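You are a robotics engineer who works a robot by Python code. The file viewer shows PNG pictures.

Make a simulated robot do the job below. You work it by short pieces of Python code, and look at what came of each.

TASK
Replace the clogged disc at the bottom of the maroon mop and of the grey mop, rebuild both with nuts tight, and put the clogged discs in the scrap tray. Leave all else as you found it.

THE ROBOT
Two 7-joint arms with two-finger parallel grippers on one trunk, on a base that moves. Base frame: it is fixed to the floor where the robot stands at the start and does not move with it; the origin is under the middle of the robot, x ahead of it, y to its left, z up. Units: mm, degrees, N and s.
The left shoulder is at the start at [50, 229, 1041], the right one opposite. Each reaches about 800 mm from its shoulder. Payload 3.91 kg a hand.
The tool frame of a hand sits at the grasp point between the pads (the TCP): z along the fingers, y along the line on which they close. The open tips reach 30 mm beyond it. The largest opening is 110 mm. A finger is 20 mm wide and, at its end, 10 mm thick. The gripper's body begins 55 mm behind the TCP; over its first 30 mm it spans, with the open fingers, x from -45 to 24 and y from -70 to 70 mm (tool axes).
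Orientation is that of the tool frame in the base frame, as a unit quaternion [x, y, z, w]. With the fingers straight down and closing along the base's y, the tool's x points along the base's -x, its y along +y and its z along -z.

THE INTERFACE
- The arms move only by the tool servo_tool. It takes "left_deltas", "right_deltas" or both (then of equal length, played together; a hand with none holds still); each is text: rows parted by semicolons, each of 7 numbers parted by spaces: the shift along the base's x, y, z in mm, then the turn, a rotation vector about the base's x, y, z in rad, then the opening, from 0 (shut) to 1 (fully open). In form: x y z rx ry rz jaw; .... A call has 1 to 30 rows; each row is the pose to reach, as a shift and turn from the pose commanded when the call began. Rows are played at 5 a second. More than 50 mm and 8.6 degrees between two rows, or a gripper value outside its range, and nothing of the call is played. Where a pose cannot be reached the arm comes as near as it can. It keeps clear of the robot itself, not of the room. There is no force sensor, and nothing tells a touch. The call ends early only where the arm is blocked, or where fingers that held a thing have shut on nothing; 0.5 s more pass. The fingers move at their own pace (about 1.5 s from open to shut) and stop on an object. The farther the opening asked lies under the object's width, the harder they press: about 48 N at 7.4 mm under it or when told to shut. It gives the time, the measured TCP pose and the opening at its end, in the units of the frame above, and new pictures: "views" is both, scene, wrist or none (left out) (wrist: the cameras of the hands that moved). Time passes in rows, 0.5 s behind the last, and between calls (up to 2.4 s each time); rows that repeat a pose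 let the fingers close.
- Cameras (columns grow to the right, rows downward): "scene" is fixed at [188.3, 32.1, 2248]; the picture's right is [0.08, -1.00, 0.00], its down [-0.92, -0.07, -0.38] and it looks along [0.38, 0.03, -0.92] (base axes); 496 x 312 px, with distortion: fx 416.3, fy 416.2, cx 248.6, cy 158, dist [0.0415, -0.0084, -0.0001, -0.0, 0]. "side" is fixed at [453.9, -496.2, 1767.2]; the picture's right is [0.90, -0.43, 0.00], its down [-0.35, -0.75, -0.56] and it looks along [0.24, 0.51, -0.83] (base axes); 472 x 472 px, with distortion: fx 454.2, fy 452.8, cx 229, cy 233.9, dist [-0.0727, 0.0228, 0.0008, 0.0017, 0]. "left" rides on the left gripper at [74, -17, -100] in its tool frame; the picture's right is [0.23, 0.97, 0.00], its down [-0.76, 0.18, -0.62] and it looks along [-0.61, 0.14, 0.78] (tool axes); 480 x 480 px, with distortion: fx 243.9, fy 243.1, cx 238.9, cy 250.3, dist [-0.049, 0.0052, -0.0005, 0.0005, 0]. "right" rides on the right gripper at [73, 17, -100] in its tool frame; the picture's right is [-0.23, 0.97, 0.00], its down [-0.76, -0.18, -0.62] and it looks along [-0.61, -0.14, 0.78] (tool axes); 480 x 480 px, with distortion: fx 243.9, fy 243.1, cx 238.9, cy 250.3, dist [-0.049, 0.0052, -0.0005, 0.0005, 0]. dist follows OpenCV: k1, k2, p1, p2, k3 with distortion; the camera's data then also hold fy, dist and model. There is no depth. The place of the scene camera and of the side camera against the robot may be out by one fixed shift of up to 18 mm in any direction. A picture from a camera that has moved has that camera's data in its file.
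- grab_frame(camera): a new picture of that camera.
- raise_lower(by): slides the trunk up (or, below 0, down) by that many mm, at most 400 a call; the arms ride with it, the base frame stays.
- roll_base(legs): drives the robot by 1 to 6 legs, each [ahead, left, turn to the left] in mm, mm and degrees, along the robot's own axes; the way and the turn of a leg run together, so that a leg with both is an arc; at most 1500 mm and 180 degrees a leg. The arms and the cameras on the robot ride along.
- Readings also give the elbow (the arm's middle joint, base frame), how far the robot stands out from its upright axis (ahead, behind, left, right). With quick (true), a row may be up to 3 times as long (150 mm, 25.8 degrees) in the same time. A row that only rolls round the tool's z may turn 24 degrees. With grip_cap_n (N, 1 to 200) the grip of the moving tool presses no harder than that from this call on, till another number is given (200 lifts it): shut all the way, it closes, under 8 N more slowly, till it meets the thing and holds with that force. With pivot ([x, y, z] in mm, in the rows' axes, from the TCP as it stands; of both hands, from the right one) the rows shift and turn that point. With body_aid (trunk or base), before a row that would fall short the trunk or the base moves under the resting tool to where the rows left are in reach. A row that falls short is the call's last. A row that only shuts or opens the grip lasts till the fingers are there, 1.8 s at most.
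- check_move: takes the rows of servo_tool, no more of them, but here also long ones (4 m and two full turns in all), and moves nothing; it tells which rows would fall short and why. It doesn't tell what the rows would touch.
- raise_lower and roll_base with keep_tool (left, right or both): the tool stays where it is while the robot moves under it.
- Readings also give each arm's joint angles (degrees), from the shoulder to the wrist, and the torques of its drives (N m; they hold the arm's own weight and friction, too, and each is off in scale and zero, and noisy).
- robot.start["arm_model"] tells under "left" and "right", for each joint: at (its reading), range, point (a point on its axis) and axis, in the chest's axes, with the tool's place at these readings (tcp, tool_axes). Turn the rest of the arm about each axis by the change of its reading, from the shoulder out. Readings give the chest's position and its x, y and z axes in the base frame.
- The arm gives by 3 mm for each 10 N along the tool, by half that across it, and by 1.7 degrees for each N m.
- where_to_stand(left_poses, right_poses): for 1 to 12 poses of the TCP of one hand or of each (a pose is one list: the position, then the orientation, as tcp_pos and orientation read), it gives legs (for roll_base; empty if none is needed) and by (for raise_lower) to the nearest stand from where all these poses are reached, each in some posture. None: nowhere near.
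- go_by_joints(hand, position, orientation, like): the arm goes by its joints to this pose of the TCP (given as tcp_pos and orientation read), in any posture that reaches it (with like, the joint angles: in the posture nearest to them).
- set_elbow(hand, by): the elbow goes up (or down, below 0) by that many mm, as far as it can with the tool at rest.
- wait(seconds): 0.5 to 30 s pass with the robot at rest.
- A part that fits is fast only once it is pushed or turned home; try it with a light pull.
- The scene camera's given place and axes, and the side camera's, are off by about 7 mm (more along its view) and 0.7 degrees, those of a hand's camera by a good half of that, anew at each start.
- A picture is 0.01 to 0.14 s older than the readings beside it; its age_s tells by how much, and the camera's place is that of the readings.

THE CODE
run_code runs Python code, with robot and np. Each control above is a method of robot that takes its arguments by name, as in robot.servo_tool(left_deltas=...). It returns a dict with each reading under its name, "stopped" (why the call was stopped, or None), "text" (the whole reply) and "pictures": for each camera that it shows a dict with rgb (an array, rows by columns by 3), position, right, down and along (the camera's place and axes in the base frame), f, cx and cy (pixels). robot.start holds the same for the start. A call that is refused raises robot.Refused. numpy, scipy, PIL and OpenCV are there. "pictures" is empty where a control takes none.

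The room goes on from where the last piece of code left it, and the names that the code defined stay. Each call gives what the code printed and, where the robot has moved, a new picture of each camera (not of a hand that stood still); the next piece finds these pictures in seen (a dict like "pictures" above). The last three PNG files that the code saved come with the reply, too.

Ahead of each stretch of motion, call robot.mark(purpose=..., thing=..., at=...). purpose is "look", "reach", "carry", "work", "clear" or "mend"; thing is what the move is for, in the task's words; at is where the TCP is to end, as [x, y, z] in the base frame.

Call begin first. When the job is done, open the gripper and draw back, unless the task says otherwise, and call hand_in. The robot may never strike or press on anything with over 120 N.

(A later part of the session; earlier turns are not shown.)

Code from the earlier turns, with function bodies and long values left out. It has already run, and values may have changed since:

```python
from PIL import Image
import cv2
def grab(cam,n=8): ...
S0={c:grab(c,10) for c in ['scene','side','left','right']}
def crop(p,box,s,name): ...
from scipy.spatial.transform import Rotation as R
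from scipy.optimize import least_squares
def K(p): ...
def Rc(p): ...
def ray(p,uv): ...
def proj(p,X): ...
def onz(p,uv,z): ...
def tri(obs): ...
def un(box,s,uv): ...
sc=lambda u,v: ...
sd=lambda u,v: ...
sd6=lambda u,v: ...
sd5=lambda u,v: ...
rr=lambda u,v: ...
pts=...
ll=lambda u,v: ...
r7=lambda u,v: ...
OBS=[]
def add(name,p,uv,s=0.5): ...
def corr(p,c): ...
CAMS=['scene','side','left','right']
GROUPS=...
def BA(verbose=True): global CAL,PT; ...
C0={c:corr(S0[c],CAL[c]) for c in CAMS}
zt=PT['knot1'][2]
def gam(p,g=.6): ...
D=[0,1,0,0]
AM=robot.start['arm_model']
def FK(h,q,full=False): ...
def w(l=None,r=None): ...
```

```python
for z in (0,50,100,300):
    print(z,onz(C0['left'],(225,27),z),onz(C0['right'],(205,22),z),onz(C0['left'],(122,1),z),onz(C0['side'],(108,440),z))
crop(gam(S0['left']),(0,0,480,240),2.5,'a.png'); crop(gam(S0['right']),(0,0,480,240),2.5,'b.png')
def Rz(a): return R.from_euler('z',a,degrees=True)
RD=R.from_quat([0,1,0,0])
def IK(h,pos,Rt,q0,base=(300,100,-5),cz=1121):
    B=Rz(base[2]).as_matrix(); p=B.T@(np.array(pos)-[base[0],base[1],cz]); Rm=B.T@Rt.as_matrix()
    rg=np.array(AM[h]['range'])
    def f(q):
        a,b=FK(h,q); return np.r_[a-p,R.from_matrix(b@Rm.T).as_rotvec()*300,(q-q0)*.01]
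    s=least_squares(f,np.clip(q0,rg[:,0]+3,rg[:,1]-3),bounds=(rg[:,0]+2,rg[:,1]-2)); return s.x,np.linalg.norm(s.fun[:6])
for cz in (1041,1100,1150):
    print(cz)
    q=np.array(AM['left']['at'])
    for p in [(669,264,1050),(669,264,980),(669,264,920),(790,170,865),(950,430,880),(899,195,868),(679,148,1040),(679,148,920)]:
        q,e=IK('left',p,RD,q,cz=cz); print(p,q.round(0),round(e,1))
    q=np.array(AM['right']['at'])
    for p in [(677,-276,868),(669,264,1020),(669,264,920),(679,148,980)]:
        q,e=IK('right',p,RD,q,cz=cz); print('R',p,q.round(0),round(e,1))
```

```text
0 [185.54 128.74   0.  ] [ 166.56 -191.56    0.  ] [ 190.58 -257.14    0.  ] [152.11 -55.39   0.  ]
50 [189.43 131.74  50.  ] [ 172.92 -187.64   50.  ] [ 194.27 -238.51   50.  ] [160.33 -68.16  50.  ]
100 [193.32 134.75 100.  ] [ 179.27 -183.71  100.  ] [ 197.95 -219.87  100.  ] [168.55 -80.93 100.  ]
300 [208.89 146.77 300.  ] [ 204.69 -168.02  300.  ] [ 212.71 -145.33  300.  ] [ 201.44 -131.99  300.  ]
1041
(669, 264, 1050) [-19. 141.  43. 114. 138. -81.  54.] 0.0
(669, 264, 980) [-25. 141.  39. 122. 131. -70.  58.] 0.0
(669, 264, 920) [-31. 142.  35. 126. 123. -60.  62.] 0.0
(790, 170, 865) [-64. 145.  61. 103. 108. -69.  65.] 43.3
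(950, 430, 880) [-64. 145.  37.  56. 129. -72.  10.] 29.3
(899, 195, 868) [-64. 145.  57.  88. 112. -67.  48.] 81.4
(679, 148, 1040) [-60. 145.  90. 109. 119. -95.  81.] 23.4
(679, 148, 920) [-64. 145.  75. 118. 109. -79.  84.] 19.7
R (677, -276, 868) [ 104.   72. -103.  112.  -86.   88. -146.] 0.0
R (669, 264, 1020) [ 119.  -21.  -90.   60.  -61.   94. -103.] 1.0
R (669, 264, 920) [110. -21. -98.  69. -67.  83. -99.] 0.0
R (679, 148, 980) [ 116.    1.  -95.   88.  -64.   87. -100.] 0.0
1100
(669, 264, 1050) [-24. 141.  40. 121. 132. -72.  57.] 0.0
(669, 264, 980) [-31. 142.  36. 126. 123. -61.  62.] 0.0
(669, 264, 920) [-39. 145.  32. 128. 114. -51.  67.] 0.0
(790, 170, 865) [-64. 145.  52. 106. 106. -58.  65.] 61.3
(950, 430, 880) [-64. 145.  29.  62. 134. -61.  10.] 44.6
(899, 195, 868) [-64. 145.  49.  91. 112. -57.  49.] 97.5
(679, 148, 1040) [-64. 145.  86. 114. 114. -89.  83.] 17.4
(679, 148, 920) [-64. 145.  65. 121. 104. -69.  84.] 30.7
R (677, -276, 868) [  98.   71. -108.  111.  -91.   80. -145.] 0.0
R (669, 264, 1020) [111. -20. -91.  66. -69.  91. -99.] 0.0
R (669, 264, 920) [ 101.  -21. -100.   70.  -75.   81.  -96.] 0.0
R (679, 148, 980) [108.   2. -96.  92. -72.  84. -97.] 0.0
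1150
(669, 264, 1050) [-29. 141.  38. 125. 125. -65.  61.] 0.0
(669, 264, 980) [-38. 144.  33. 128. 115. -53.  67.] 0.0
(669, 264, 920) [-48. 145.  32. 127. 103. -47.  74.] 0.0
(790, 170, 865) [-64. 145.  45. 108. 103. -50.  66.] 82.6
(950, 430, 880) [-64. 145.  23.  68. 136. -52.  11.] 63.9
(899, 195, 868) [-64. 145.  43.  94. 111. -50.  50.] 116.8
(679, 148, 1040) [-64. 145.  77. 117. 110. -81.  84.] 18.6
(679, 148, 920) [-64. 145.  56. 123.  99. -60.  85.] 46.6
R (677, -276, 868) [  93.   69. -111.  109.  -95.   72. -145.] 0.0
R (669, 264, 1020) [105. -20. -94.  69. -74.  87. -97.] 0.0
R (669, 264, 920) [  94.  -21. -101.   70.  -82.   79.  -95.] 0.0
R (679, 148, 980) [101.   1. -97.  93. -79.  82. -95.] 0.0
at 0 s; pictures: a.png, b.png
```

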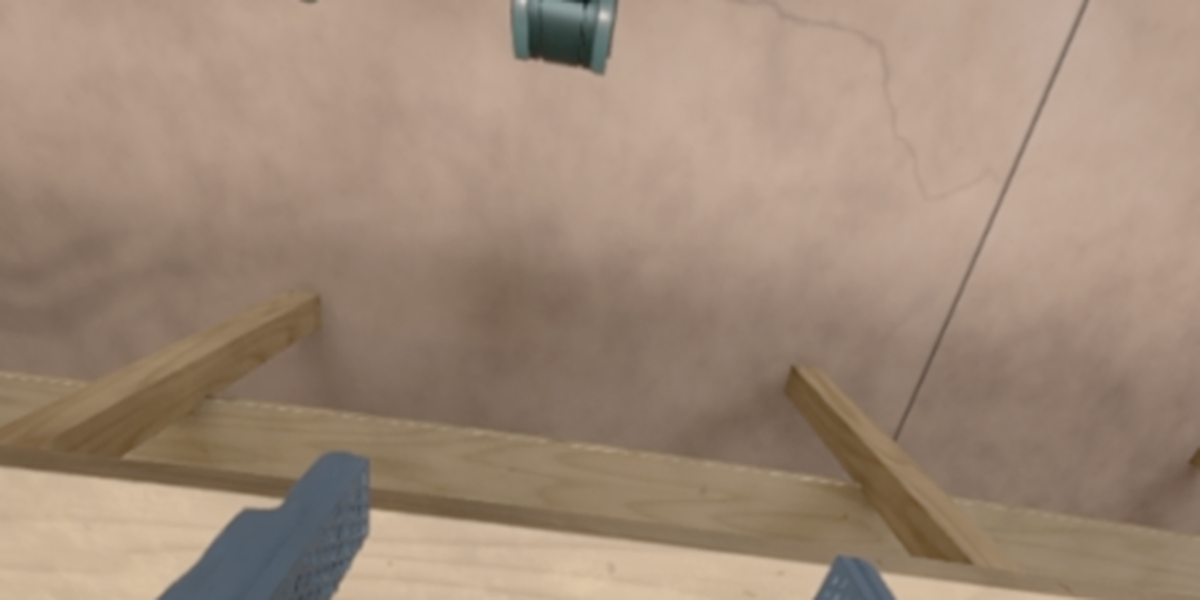

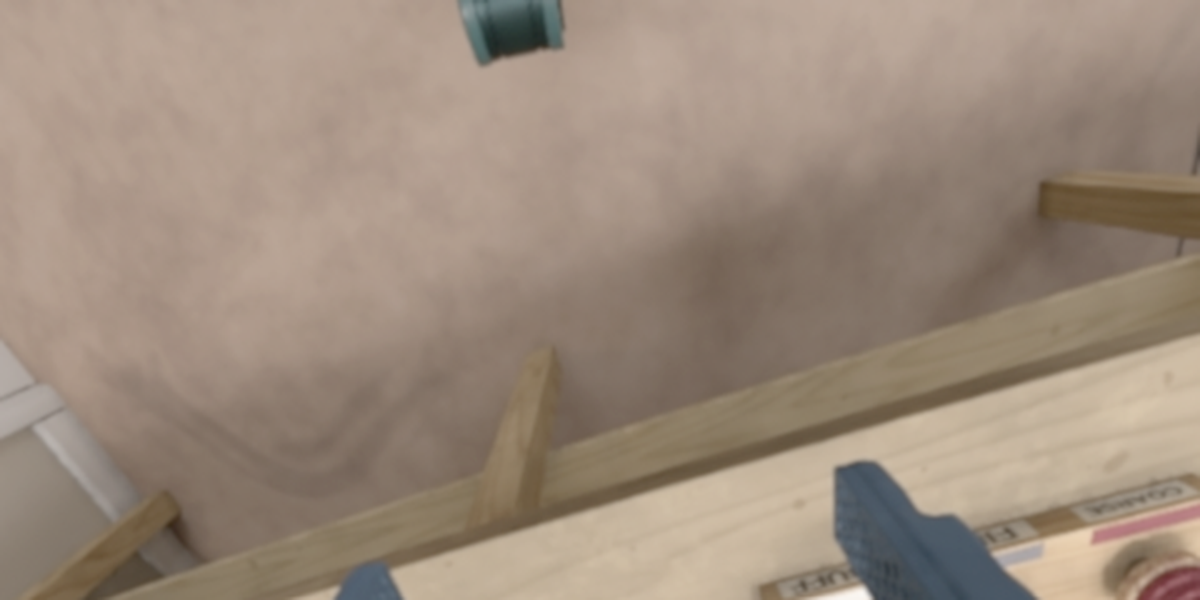

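```python
robot.mark(purpose='reach',thing='maroon mop',at=[672,358,1136])
r=robot.roll_base(legs=[[292,183,-5]]); print(r['text']); ST=r
```

```text
t: 2.4
left_tcp_pos: [671.8, 364.5, 1137.3]
left_orientation: [0.041, 0.999, 0.0, 0.001]
left_width: 109.9
left_joint angles: [-15.3, 141.0, 46.8, 101.3, 142.2, -96.2, 43.1]
left_joint torques: [7.79, 4.48, 3.89, -3.94, -0.02, 0.09, 0.14]
left_elbow: [463.1, 576.7, 1278.2]
right_tcp_pos: [692.1, 34.3, 1164.6]
right_orientation: [0.044, 0.999, 0.0, 0.0]
right_width: 110.0
right_joint angles: [127.3, 25.5, -83.4, 81.8, -57.1, 115.2, -114.0]
right_joint torques: [13.39, 0.37, 4.81, -1.97, -0.12, -0.15, 0.07]
right_elbow: [551.4, -192.0, 1214.9]
trunk travel left (down, up): [-261.0, 242.0]
robot x, y, heading: [298.6, 173.6, -4.5]
stands out: [447.0, 295.0, 487.0, 410.0]
chest position: [300.9, 174.1, 1041.0]
chest axes: [[0.9965, -0.084, 0.0004], [0.084, 0.9965, 0.0002], [-0.0004, -0.0002, 1.0]]
at 2 s; pictures: scene, right, left, side
```

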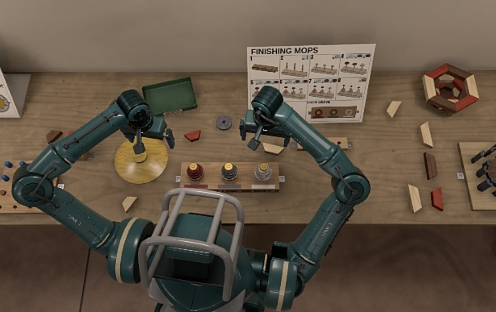

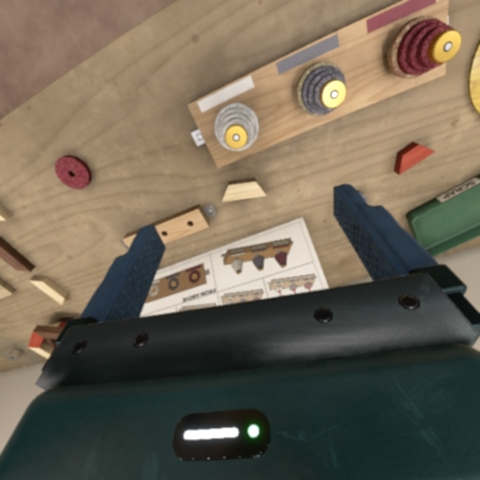

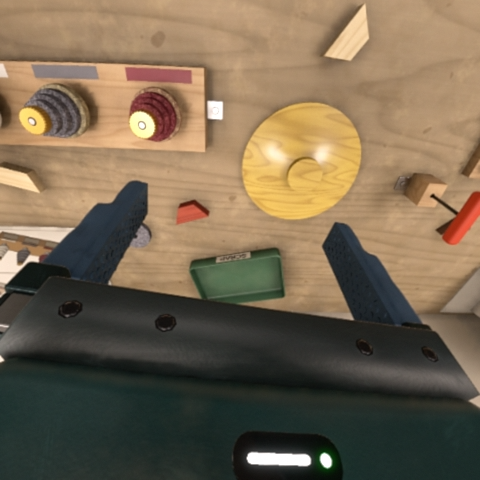

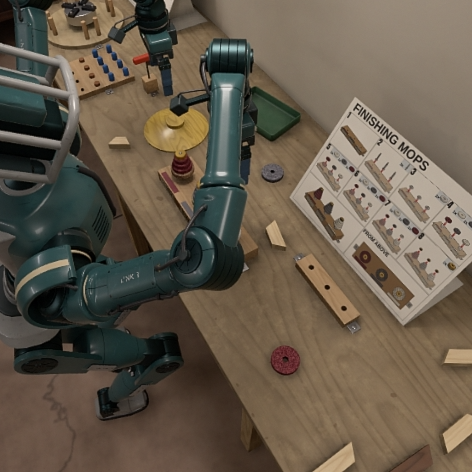

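```python
def grab(cam,n=4):
    ims=[]
    for i in range(n):
        r=robot.grab_frame(camera=cam); p=r['pictures'][cam]; ims.append(p['rgb'].astype(float))
    p=dict(p); p['rgb']=np.clip(np.mean(ims,0)+.5,0,255).astype(np.uint8); p['cam']=cam; return p
L1=grab('left');R1=grab('right')
print({a:b for a,b in L1.items() if a!='rgb'}); print(robot.grab_frame(camera='left')['text'])
crop(L1,(0,20,240,170),5,'a.png'); crop(R1,(180,0,480,180),4.5,'b.png'); crop(R1,(40,140,240,260),6,'c.png')
```

```text
{'position': array([ 596.3,  352.4, 1236.5]), 'right': array([-0.15,  0.99,  0.  ]), 'down': array([0.77, 0.11, 0.62]), 'along': array([ 0.62,  0.09, -0.78]), 'f': 243.9, 'cx': 238.9, 'cy': 250.3, 'fy': 243.1, 'dist': array([-0.05,  0.01, -0.  ,  0.  ,  0.  ]), 'model': 'radial', 'age_s': 0.125, 'cam': 'left'}
taken
at 2 s; pictures: a.png, b.png, c.png
```

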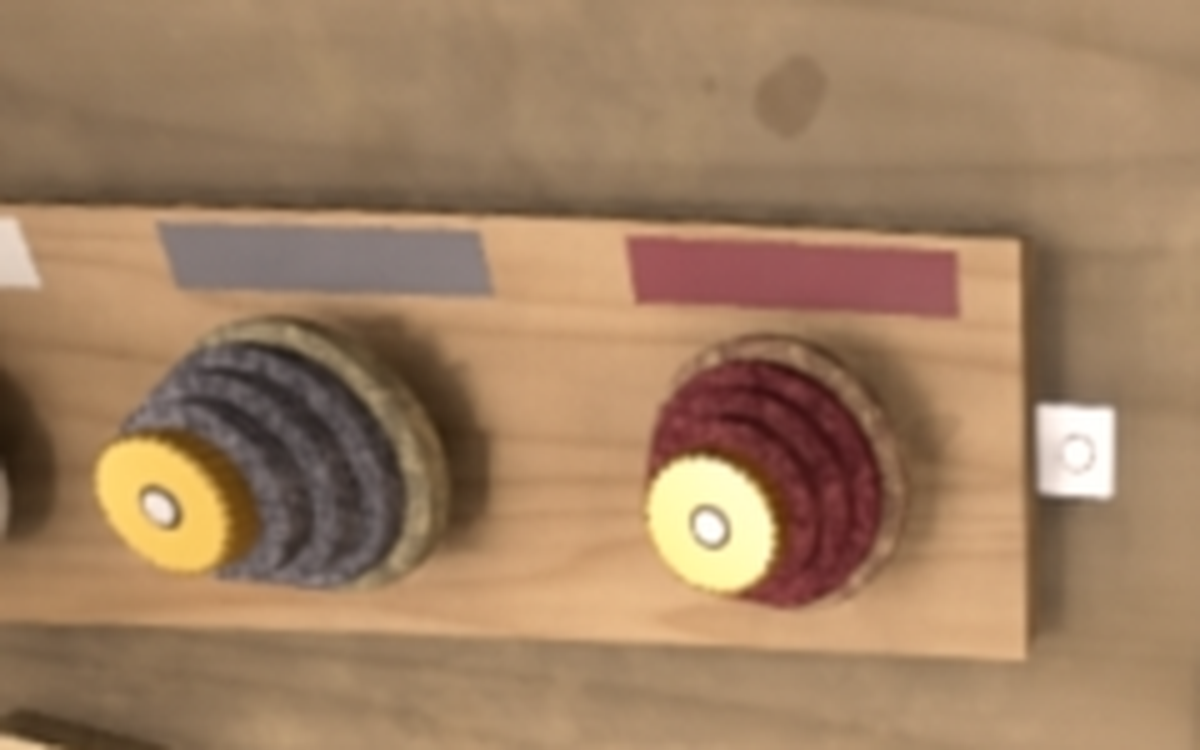

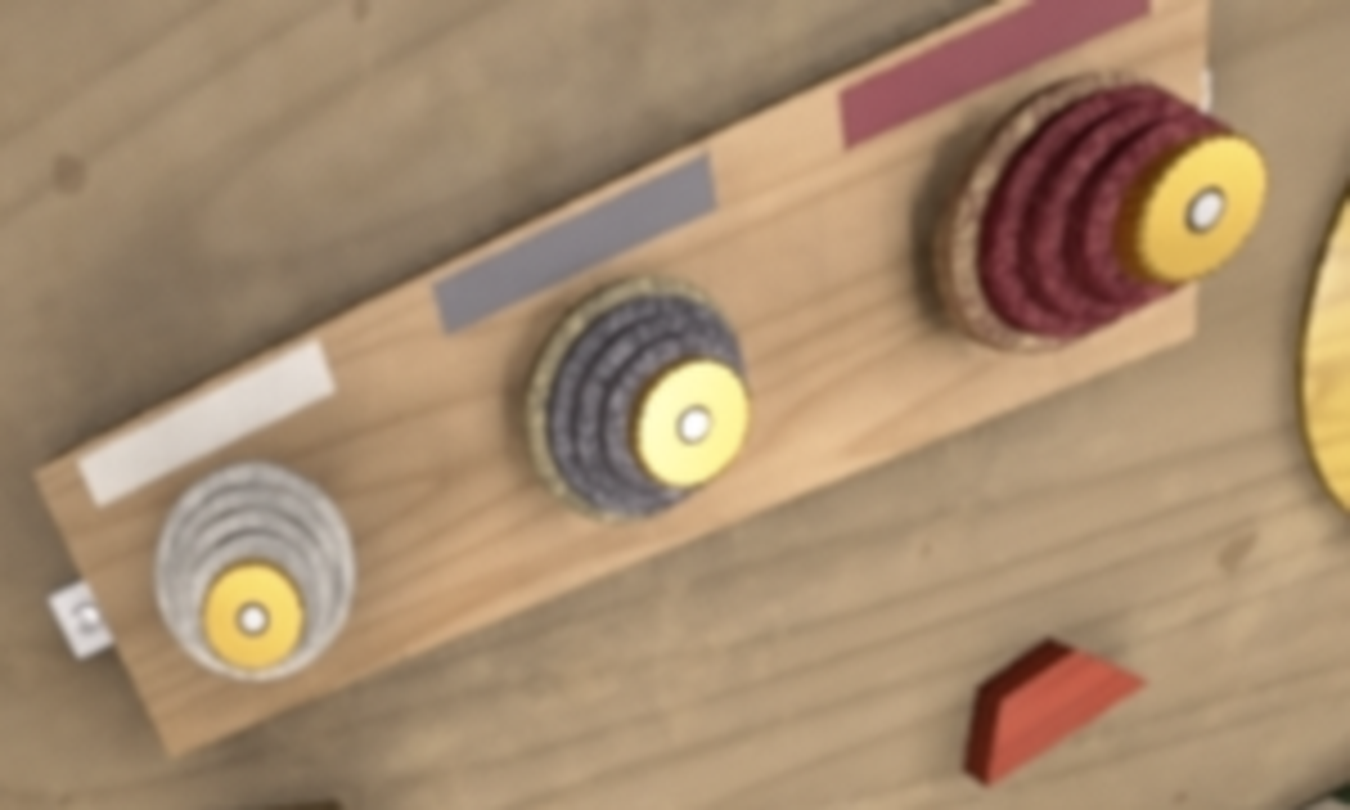

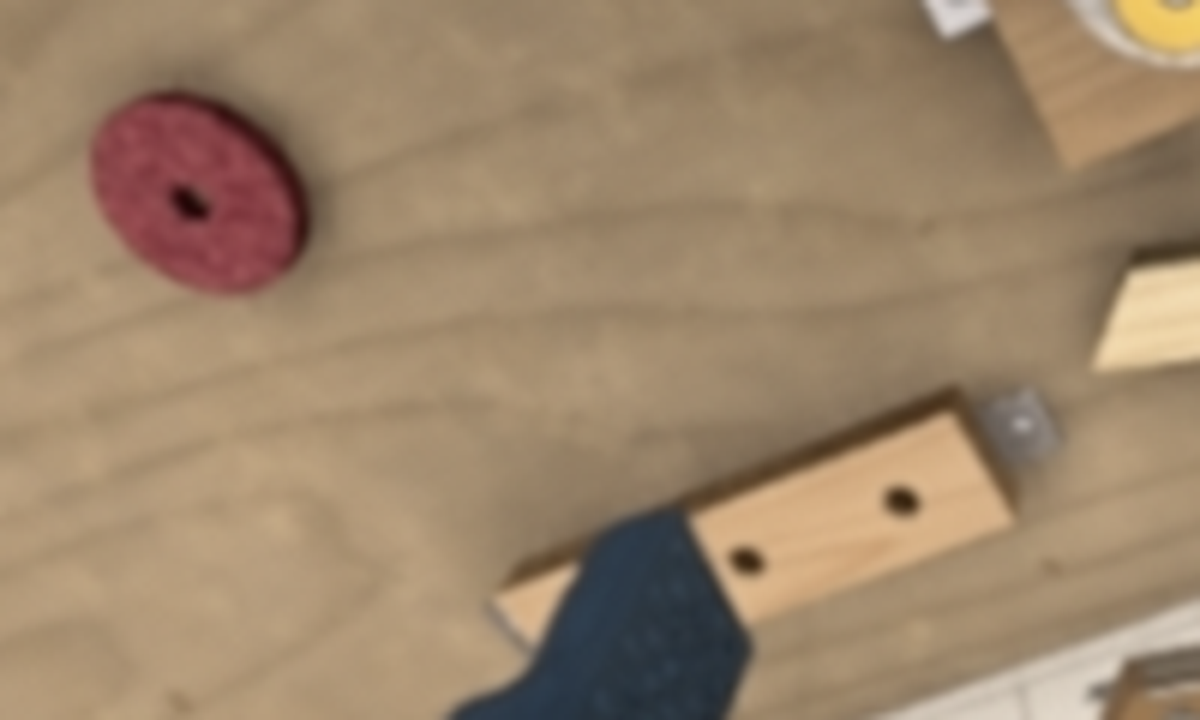

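```python
a=lambda u,v:un((0,20),5,(u,v)); b=lambda u,v:un((180,0),4.5,(u,v)); c=lambda u,v:un((40,140),6,(u,v))
for n,uv in dict(nutM=(710,526),nutG=(160,507),mFL=(957,252),mBL=(959,318),mFR=(626,236),mBR=(636,303),gFL=(481,231),gBL=(494,296),gFR=(157,222),gBR=(178,290),wBL=(41,288),cornerFL=(1022,239),screwL=(1077,454),knot1=(790,96),cornerBL=(1027,659)).items(): add(n,L1,a(*uv),.35)
for n,uv in dict(nutM=(1204,210),nutG=(693,424),nutW=(253,619),mFR=(838,93),mBR=(846,151),gFL=(708,151),gBL=(718,208),gFR=(432,284),gBR=(447,337),wFL=(318,339),wBL=(336,390),wFR=(78,459),wBR=(101,507),cornerFR=(35,472),cornerBR=(172,760),screwR=(87,617),knot2=(68,173),cornerBL=(1195,338)).items(): add(n,R1,b(*uv),.35)
for n,uv in dict(marspare=(189,203),h1=(901,501),h2=(747,561)).items(): add(n,R1,c(*uv),.35)
BA()
def cc(p): return corr(p,CAL[p['cam']])
def circ(c,r,n=72):
    t=np.linspace(0,2*np.pi,n); return np.array(c)+np.c_[r*np.cos(t),r*np.sin(t),0*t]
def overlay(p,box,s,curves,name=None,g=1,dots=True):
    im=Image.fromarray(gam(p,g)).crop(box); im=np.array(im.resize((int(im.width*s),int(im.height*s)),Image.LANCZOS))
    cols=[(0,255,0),(0,255,255),(255,0,255),(255,255,0),(80,160,255),(255,0,0)]
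    for i,cv in enumerate(curves):
        uv=(proj(cc(p),cv)-box[:2]+.5)*s-.5
        for u in uv: cv2.circle(im,(int(round(u[0])),int(round(u[1]))),1 if len(uv)>3 else 3,cols[i%6],-1)
    if name: Image.fromarray(im).save(name)
    return im
def mop(n,lv): return [circ([PT[n][0],PT[n][1],z],d/2) for z,d in lv]
zn=PT['nutM'][2]
lv=[(zn,26),(zn-12,36),(zn-24,44),(zn-36,52),(zn-48,60),(zn-60,60)]
overlay(L1,(0,70,200,150),7,mop('nutM',lv)+mop('nutG',lv),'a.png',.7)
overlay(R1,(370,0,480,90),10,mop('nutM',lv),'b.png',.7)
overlay(S0['side'],(160,140,260,260),10,mop('nutM',lv)+mop('nutG',lv)+mop('nutW',lv),'c.png',.7)
```

```text
rms 0.43092741138971247
{'scene': array([-4.61,  7.98, 14.51, -0.08,  0.26,  0.4 ]), 'side': array([ -9.94,  10.99, -10.06,   0.23,   0.24,  -0.21]), 'left': array([-1.88,  0.67,  3.09,  0.07, -0.12, -0.24]), 'right': array([ 1.13, -0.38, -4.31, -0.17,  0.09, -0.03])}
cornerBL [710.36 319.81 876.37]
cornerBR [739.88 -19.06 876.2 ]
cornerFL [610.78 311.79 876.09]
cornerFR [640.19 -26.89 876.15]
gBL [638.46 183.42 876.22]
gBR [645.72 103.83 876.2 ]
gFL [625.06 182.36 876.16]
gFR [631.83 102.92 876.16]
greyspare [893.   192.36 854.71]
h1 [ 827.78 -112.65  863.93]
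h2 [ 833.   -172.4   863.92]
h3 [ 838.1  -232.39  863.92]
knot1 [589.47 248.53 840.25]
knot2 [571.48   9.38 840.24]
mBL [628.98 297.82 876.21]
mBR [635.71 218.72 876.26]
mFL [615.49 296.69 876.23]
mFR [622.26 217.4  876.17]
marspare [ 670.84 -273.74  854.69]
nutG [674.57 146.51 962.52]
nutM [664.84 261.07 962.55]
nutW [684.63  31.81 962.55]
screwL [660.19 327.58 844.46]
screwR [690.76 -35.27 844.5 ]
wBL [648.72  68.82 876.26]
wBR [655.85 -11.06 876.18]
wFL [634.7   67.63 876.21]
wFR [641.29 -12.37 876.2 ]
at 2 s; pictures: a.png, b.png, c.png
```

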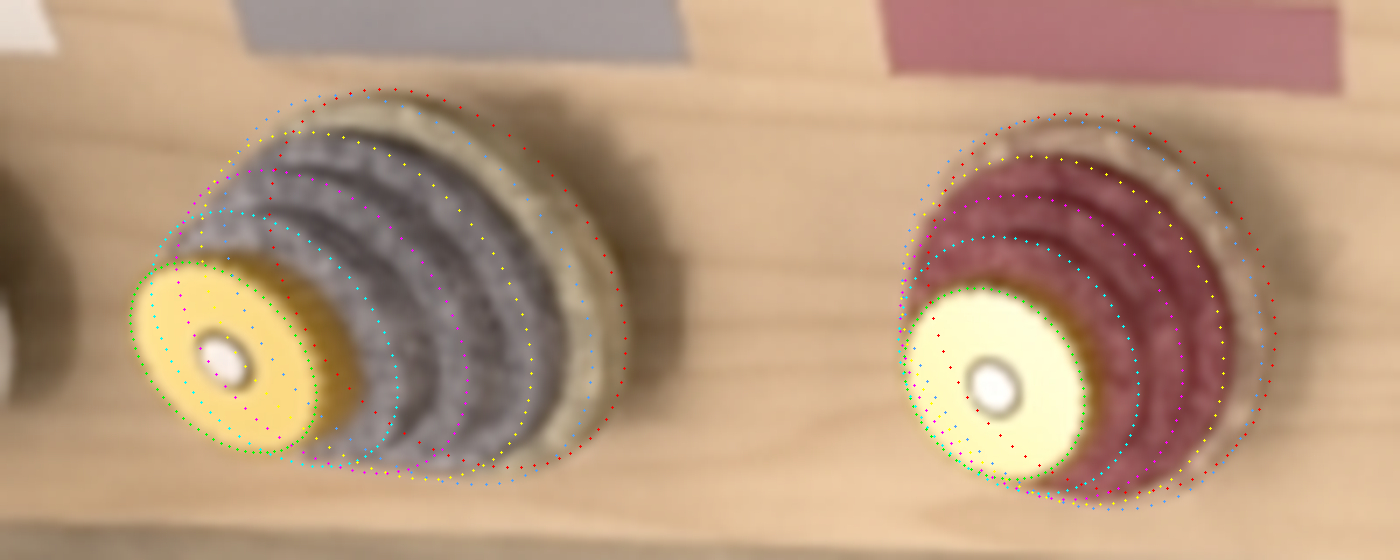

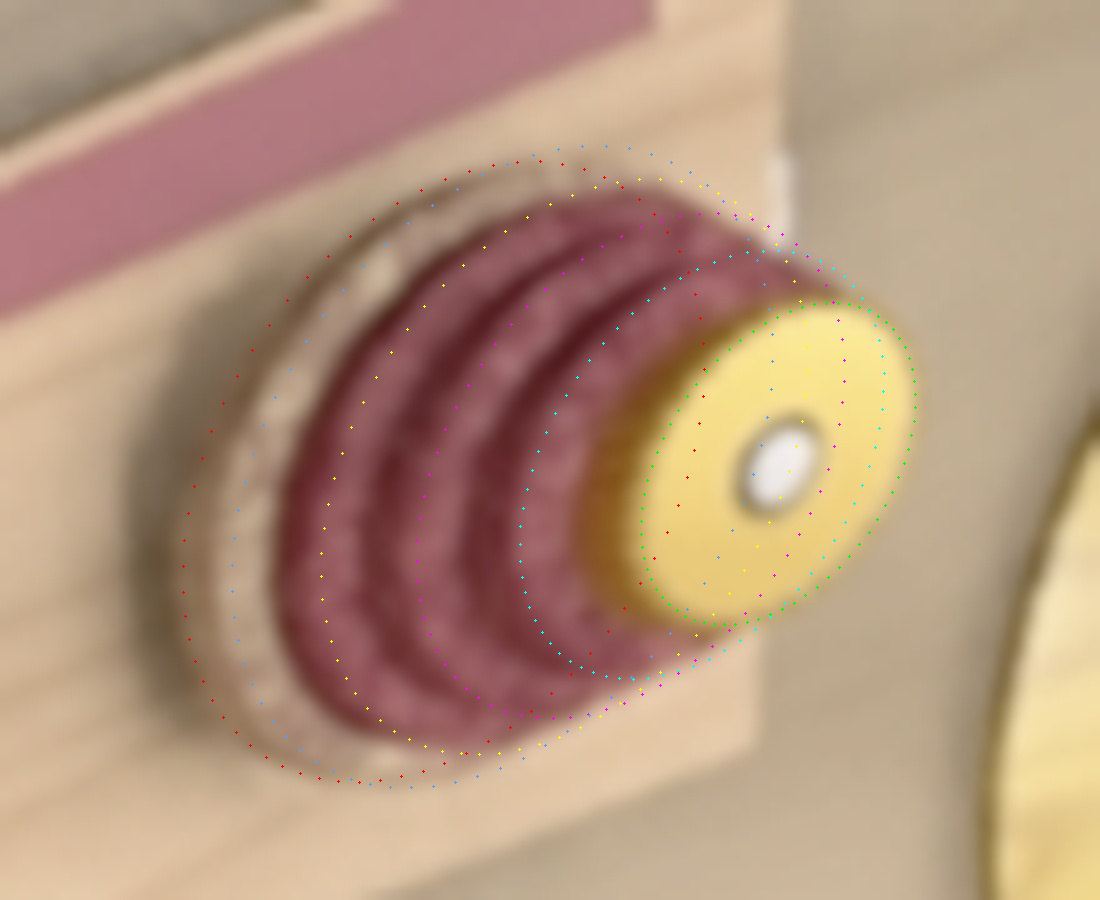

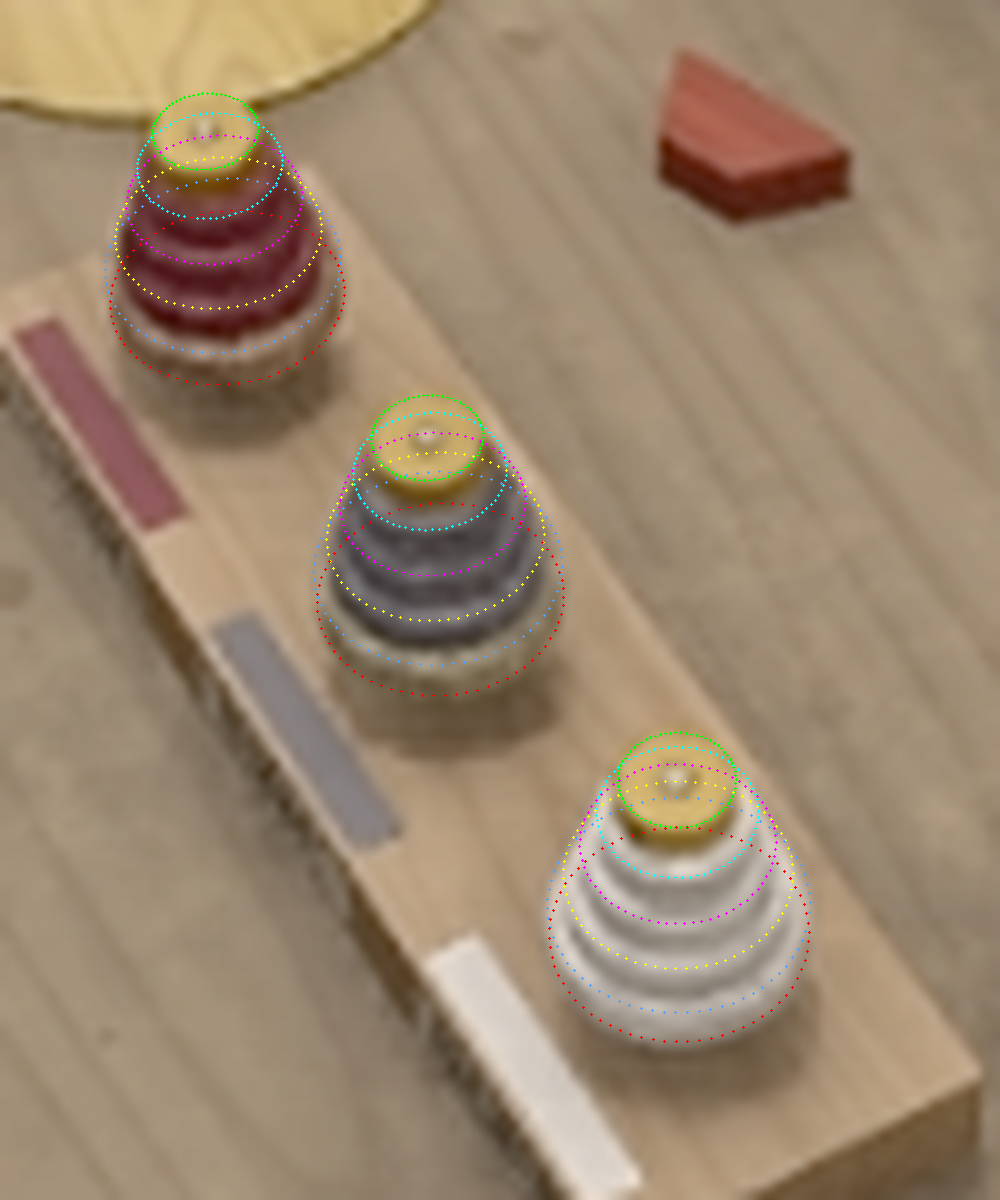

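```python
BASE=(300.9,174.1,-4.8)
def ori(yaw,tilt=0): return R.from_euler('y',-tilt,degrees=True)*Rz(yaw)*RD
def rowstr(rows): return '; '.join(' '.join(f'{v:.5f}' for v in r) for r in rows)
def chk(h,ps):
    p0=np.array(ST[h+'_tcp_pos']);R0=R.from_quat(ST[h+'_orientation'])
    rows=[np.r_[np.array(p)-p0,(o*R0.inv()).as_rotvec(),.6] for p,o in ps]
    print(robot.check_move(**{h+'_deltas':rowstr(rows)})['text'])
chk('left',[((665,261,1030),ori(0)),((665,261,985),ori(0)),((665,261,1030),ori(0)),((790,170,1000),ori(0)),((790,170,872),ori(0)),((893,192,872),ori(0)),((675,146,1030),ori(0)),((950,430,900),ori(0))])
chk('right',[((671,-274,1000),ori(0)),((671,-274,872),ori(0)),((671,-200,1020),ori(0)),((665,261,1020),ori(0)),((665,261,930),ori(0))])
q=np.array([120,60,-90,100,110,-90,50.])
for p in [(665,261,1060),(665,261,985),(665,261,930),(790,170,872),(950,430,885),(893,192,872),(675,146,1040),(675,146,930)]:
    q,e=IK('left',p,RD,q,base=BASE,cz=1041); print(p,q.round(0),round(e,1),FK('left',q,True)[2][3])
crop(gam(L1),(80,160,200,260),9,'a.png');crop(gam(L1),(300,200,420,300),9,'b.png')
```

```text
left hand would fall short: row 4, 5, 6, 7, 8 (row 4: joint 2 at its end (1 is at the shoulder); short by 127.0 mm and 0.0 degrees; another posture of the arm reaches the last pose; with body_aid the robot looks for a place from which the rows are in reach)
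right hand would fall short: row 4, 5 (row 4: the arm would meet the other arm; short by 6.0 mm and 0.0 degrees; the last pose is in reach with the trunk moved by 50.0 mm; with body_aid the robot looks for a place from which the rows are in reach)
(665, 261, 1060) [127.  36. -93. 109. 124. -98.  79.] 0.0 [259.19 396.98 156.58]
(665, 261, 985) [121.  38. -98. 117. 116. -89.  82.] 0.0 [271.22 405.57 127.99]
(665, 261, 930) [ 115.   39. -102.  121.  109.  -84.   84.] 0.0 [281.42 407.19 105.78]
(790, 170, 872) [ 104.   16. -105.   84.  104.  -80.   70.] 0.0 [345.5  297.76  66.7 ]
(950, 430, 885) [  99.   28. -106.   43.  104.  -88.   18.] 0.0 [328.99 359.66  39.87]
(893, 192, 872) [  99.    9. -105.   54.  105.  -85.   48.] 0.0 [356.23 256.92  44.03]
(675, 146, 1040) [124.  16. -94.  96. 123. -92.  84.] 0.0 [303.43 294.46 167.29]
(675, 146, 930) [ 115.   16. -102.  105.  112.  -80.   89.] 0.0 [326.91 296.7  123.43]
at 2 s; pictures: scene, side, a.png, b.png
```

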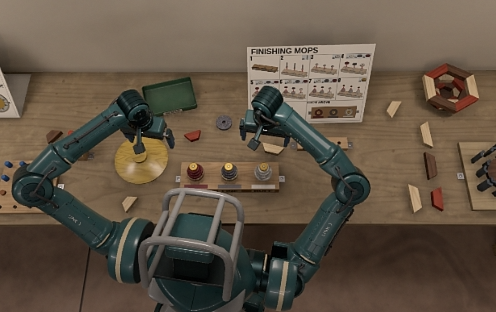

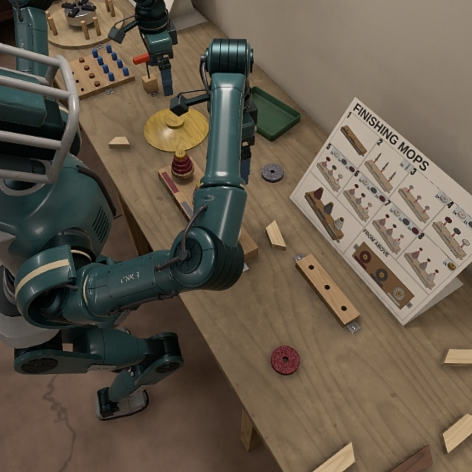

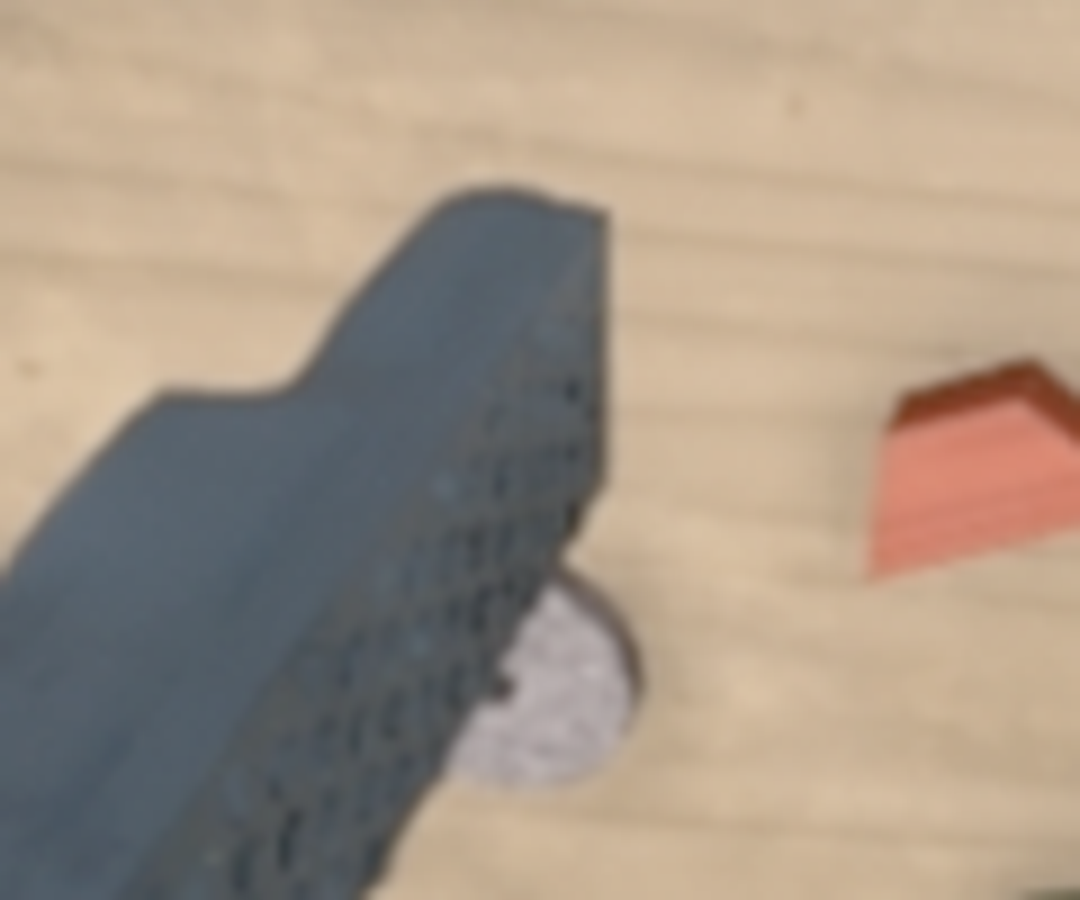

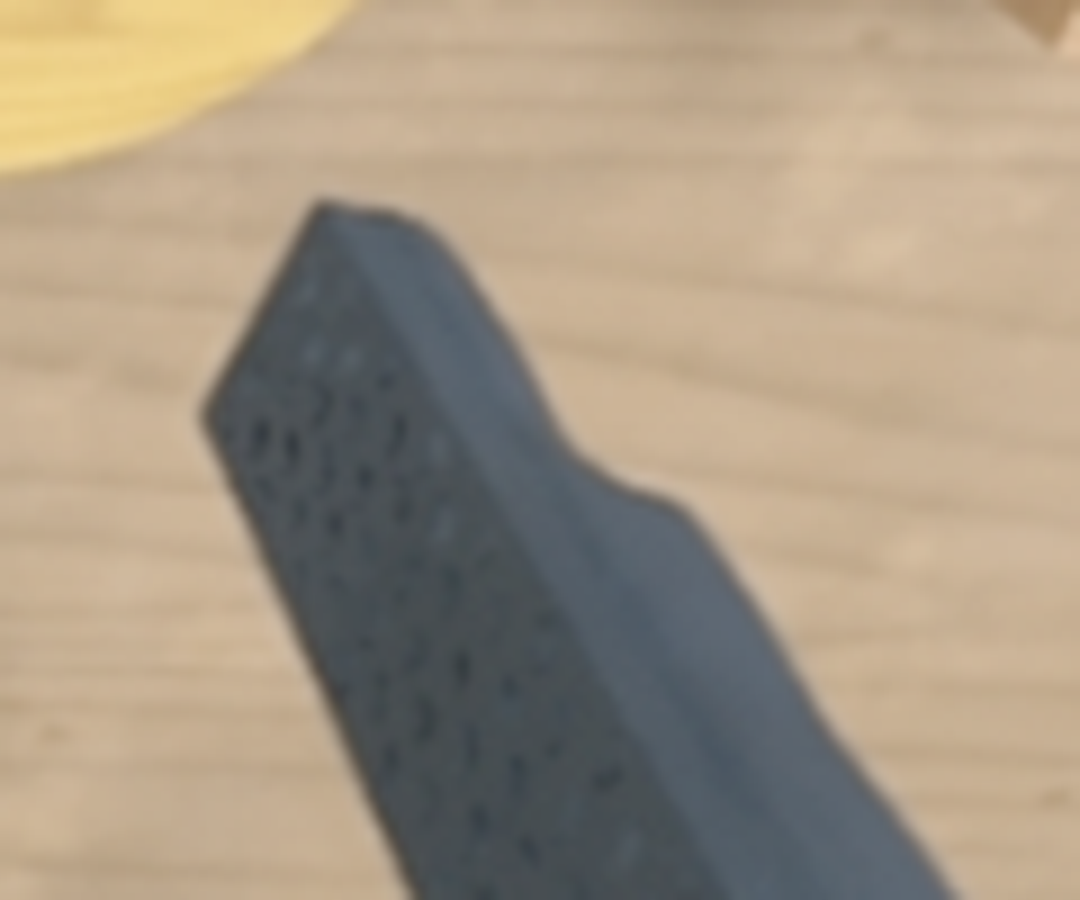

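```python
q0=np.array(ST['left_joint angles']); q1=np.array([127,36,-93,109,124,-98,-11.])
B=Rz(BASE[2]).as_matrix()
for t in np.linspace(0,1,9):
    p,M=FK('left',q0+(q1-q0)*t); print(B@p+[300.9,174.1,1041],(B@M)[:,2])
def toolcam(p,st):
    h=p['cam'];T=np.array(st[h+'_tcp_pos']);M=R.from_quat(st[h+'_orientation']).as_matrix()
    q=dict(p);q['position']=M.T@(p['position']-T)
    for k in('right','down','along'):q[k]=M.T@p[k]
    return q
np.set_printoptions(precision=4)
for p,st in[(L1,ST),(S0['left'],robot.start),(R1,ST),(S0['right'],robot.start)]:
    q=toolcam(p,st);print(q['position'],q['right'],q['down'],q['along'])
np.set_printoptions(precision=2)
tips=np.array([[10,-55,30],[-10,-55,30],[10,55,30],[-10,55,30.]])
print(proj(toolcam(L1,ST),tips),proj(cc(toolcam(L1,ST)),tips))
print([un((80,160),9,u) for u in[(609,211),(607,482)]],[un((300,200),9,u) for u in[(321,197),(197,414)]])
crop(gam(R1),(90,200,210,300),9,'a.png');crop(gam(R1),(300,160,420,260),9,'b.png')
print(proj(toolcam(R1,ST),tips),proj(cc(toolcam(R1,ST)),tips))
```

```text
[ 672.59  362.85 1137.3 ] [ 0. -0. -1.]
[ 663.05  460.82 1152.01] [ 0.11 -0.15 -0.98]
[ 650.81  522.61 1130.52] [ 0.17 -0.34 -0.92]
[ 655.27  534.97 1092.46] [ 0.16 -0.52 -0.84]
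[ 674.15  499.63 1063.2 ] [ 0.08 -0.64 -0.76]
[ 690.44  431.87 1054.35] [-0.05 -0.66 -0.75]
[ 690.38  354.8  1058.71] [-0.15 -0.55 -0.82]
[ 676.65  291.64 1061.94] [-0.14 -0.31 -0.94]
[ 665.35  259.22 1060.23] [ 0.01  0.   -1.  ]
[ 74.0562 -18.2379 -99.3497] [ 0.2266  0.974  -0.0008] [-0.7623  0.1768 -0.6226] [-0.6062  0.1416  0.7826]
[ 74.7351 -17.3504 -99.9496] [ 0.2249  0.9744 -0.0001] [-0.7636  0.1761 -0.6212] [-0.6053  0.1397  0.7836]
[  73.7638   15.6756 -101.    ] [-0.2262  0.9741  0.0016] [-0.7616 -0.1759 -0.6237] [-0.6073 -0.1423  0.7817]
[ 73.9626  15.5043 -99.3   ] [-0.2268  0.9739  0.0011] [-0.7629 -0.177  -0.6217] [-0.6053 -0.1419  0.7833]
[[148.71 182.15]
 [148.47 212.63]
 [330.23 220.2 ]
 [316.85 245.08]] [[149.13 179.38]
 [148.92 210.78]
 [334.45 217.85]
 [320.59 243.36]]
[(147.22222222222223, 183.0), (147.0, 213.11111111111111)] [(335.22222222222223, 221.44444444444446), (321.44444444444446, 245.55555555555554)]
[[152.11 217.23]
 [165.08 242.18]
 [333.17 179.19]
 [333.06 209.74]] [[153.15 219.5 ]
 [165.72 243.68]
 [328.71 182.64]
 [329.01 212.12]]
at 2 s; pictures: a.png, b.png
```

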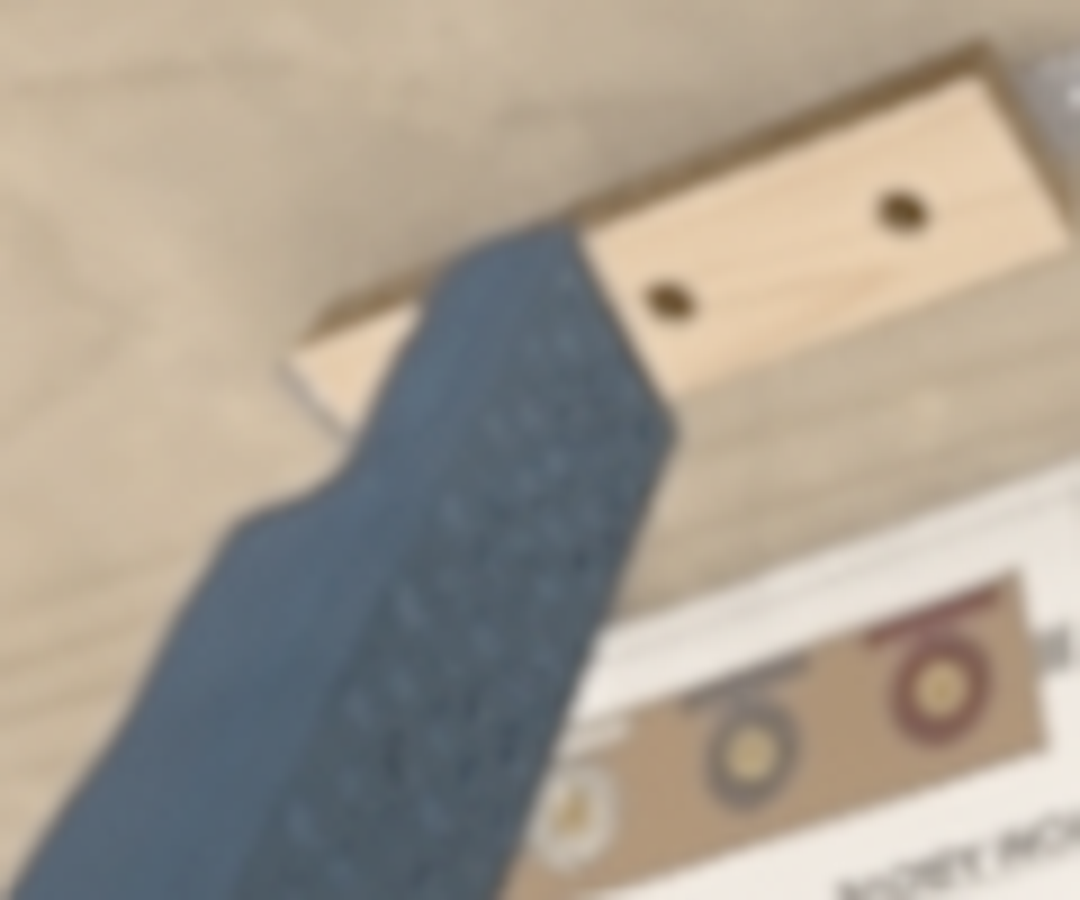

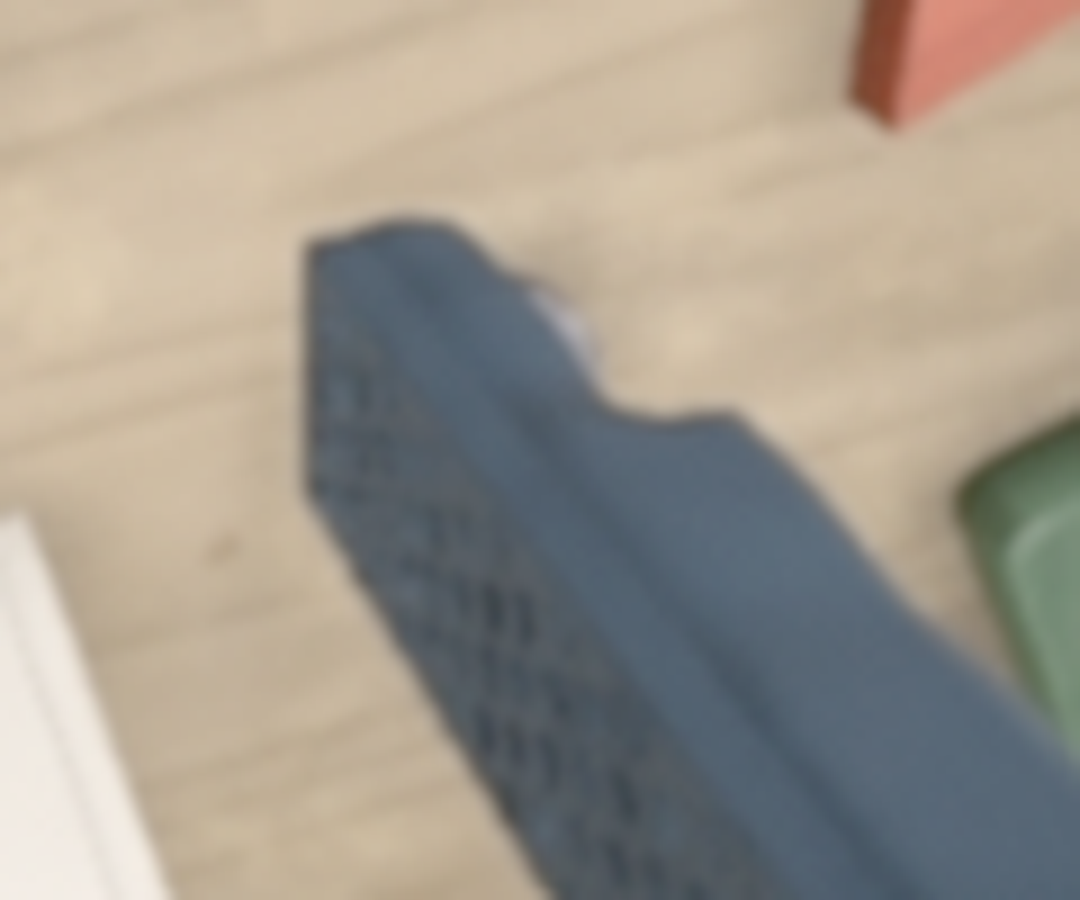

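```python
TIPS=[('left',(10,-1,110),un((80,160),9,(609,211))),('left',(-10,-1,110),un((80,160),9,(607,482))),('left',(10,1,110),un((300,200),9,(321,197))),('left',(-10,1,110),un((300,200),9,(197,414))),
('right',(10,-1,110),un((90,200),9,(568,215))),('right',(-10,-1,110),un((90,200),9,(682,430))),('right',(10,1,110),un((300,160),9,(305,241))),('right',(-10,1,110),un((300,160),9,(305,492)))]
ST1=ST
robot.mark(purpose='reach',thing='nut of the maroon mop',at=[665,261,984])
ST=robot.go_by_joints(hand='left',position=[665,261,1070],orientation=list(ori(-100).as_quat()),like=[127,36,-93,109,124,-98,-21]); print(ST['text'])
L2=grab('left'); ST2=ST
```

```text
Traceback (most recent call last):
  File "code13", line 5, in <module>
    ST=robot.go_by_joints(hand='left',position=[665,261,1070],orientation=list(ori(-100).as_quat()),like=[127,36,-93,109,124,-98,-21]); print(ST['text'])
Refused: it found no way there; nothing moved
at 2 s; pictures: scene, side
```

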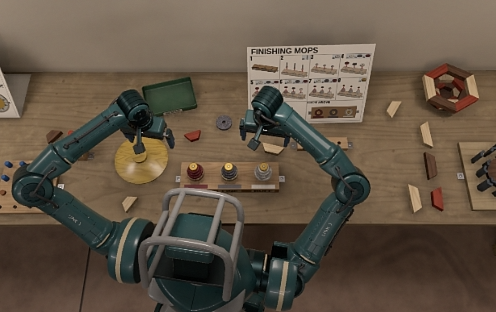

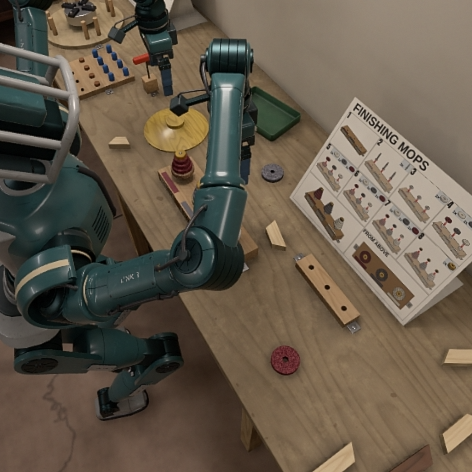

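```python
done=False
for p,yaw in [((665,275,1070),-90),((665,300,1075),-90),((665,300,1090),-45),((660,330,1090),-90),((650,360,1100),-60),((650,400,1100),-45)]:
    q,e=IK('left',p,ori(yaw),np.array([127,40,-93,109,124,-98,79.+yaw]),base=BASE,cz=1041)
    try:
        ST=robot.go_by_joints(hand='left',position=list(p),orientation=list(ori(yaw).as_quat()),like=list(q)); print(p,yaw,ST['text']); done=True; break
    except robot.Refused as ex: print(p,yaw,q,ex)
if done: L2=grab('left'); ST2=ST
```

```text
(665, 275, 1070) -90 [ 127.77   38.55  -92.47  108.83  125.05 -100.02  -12.41] it found no way there; nothing moved
(665, 300, 1075) -90 [ 128.41   42.71  -92.3   109.87  125.09 -102.2   -14.76] it found no way there; nothing moved
(665, 300, 1090) -45 [ 129.57   41.93  -91.54  107.7   126.31 -103.97   29.76] it found no way there; nothing moved
(660, 330, 1090) -90 [ 130.14   47.31  -91.38  110.17  126.19 -106.06  -17.41] it found no way there; nothing moved
(650, 360, 1100) -60 t: 7.7
left_tcp_pos: [652.2, 360.4, 1100.0]
left_orientation: [0.501, 0.865, 0.002, 0.002]
left_width: 109.9
left_joint angles: [131.8, 52.0, -90.4, 111.4, 127.2, -109.6, 10.6]
left_joint torques: [8.4, -2.93, 4.89, -2.73, -0.02, -0.05, 0.08]
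left_elbow: [542.8, 617.9, 1176.9]
right_tcp_pos: [694.3, 33.9, 1165.2]
right_orientation: [0.044, 0.999, 0.0, 0.0]
right_width: 110.0
right_joint angles: [127.6, 25.5, -83.8, 81.7, -56.8, 115.1, -114.2]
right_joint torques: [13.22, -0.48, 4.67, -2.32, -0.02, -0.03, 0.08]
right_elbow: [549.4, -191.3, 1216.6]
trunk travel left (down, up): [-261.0, 242.0]
robot x, y, heading: [299.1, 173.9, -4.5]
stands out: [447.0, 295.0, 521.0, 410.0]
chest position: [301.8, 176.3, 1040.3]
chest axes: [[0.9965, -0.084, 0.0001], [0.084, 0.9965, 0.0001], [-0.0001, -0.0001, 1.0]]
at 8 s; pictures: scene, left, side
```

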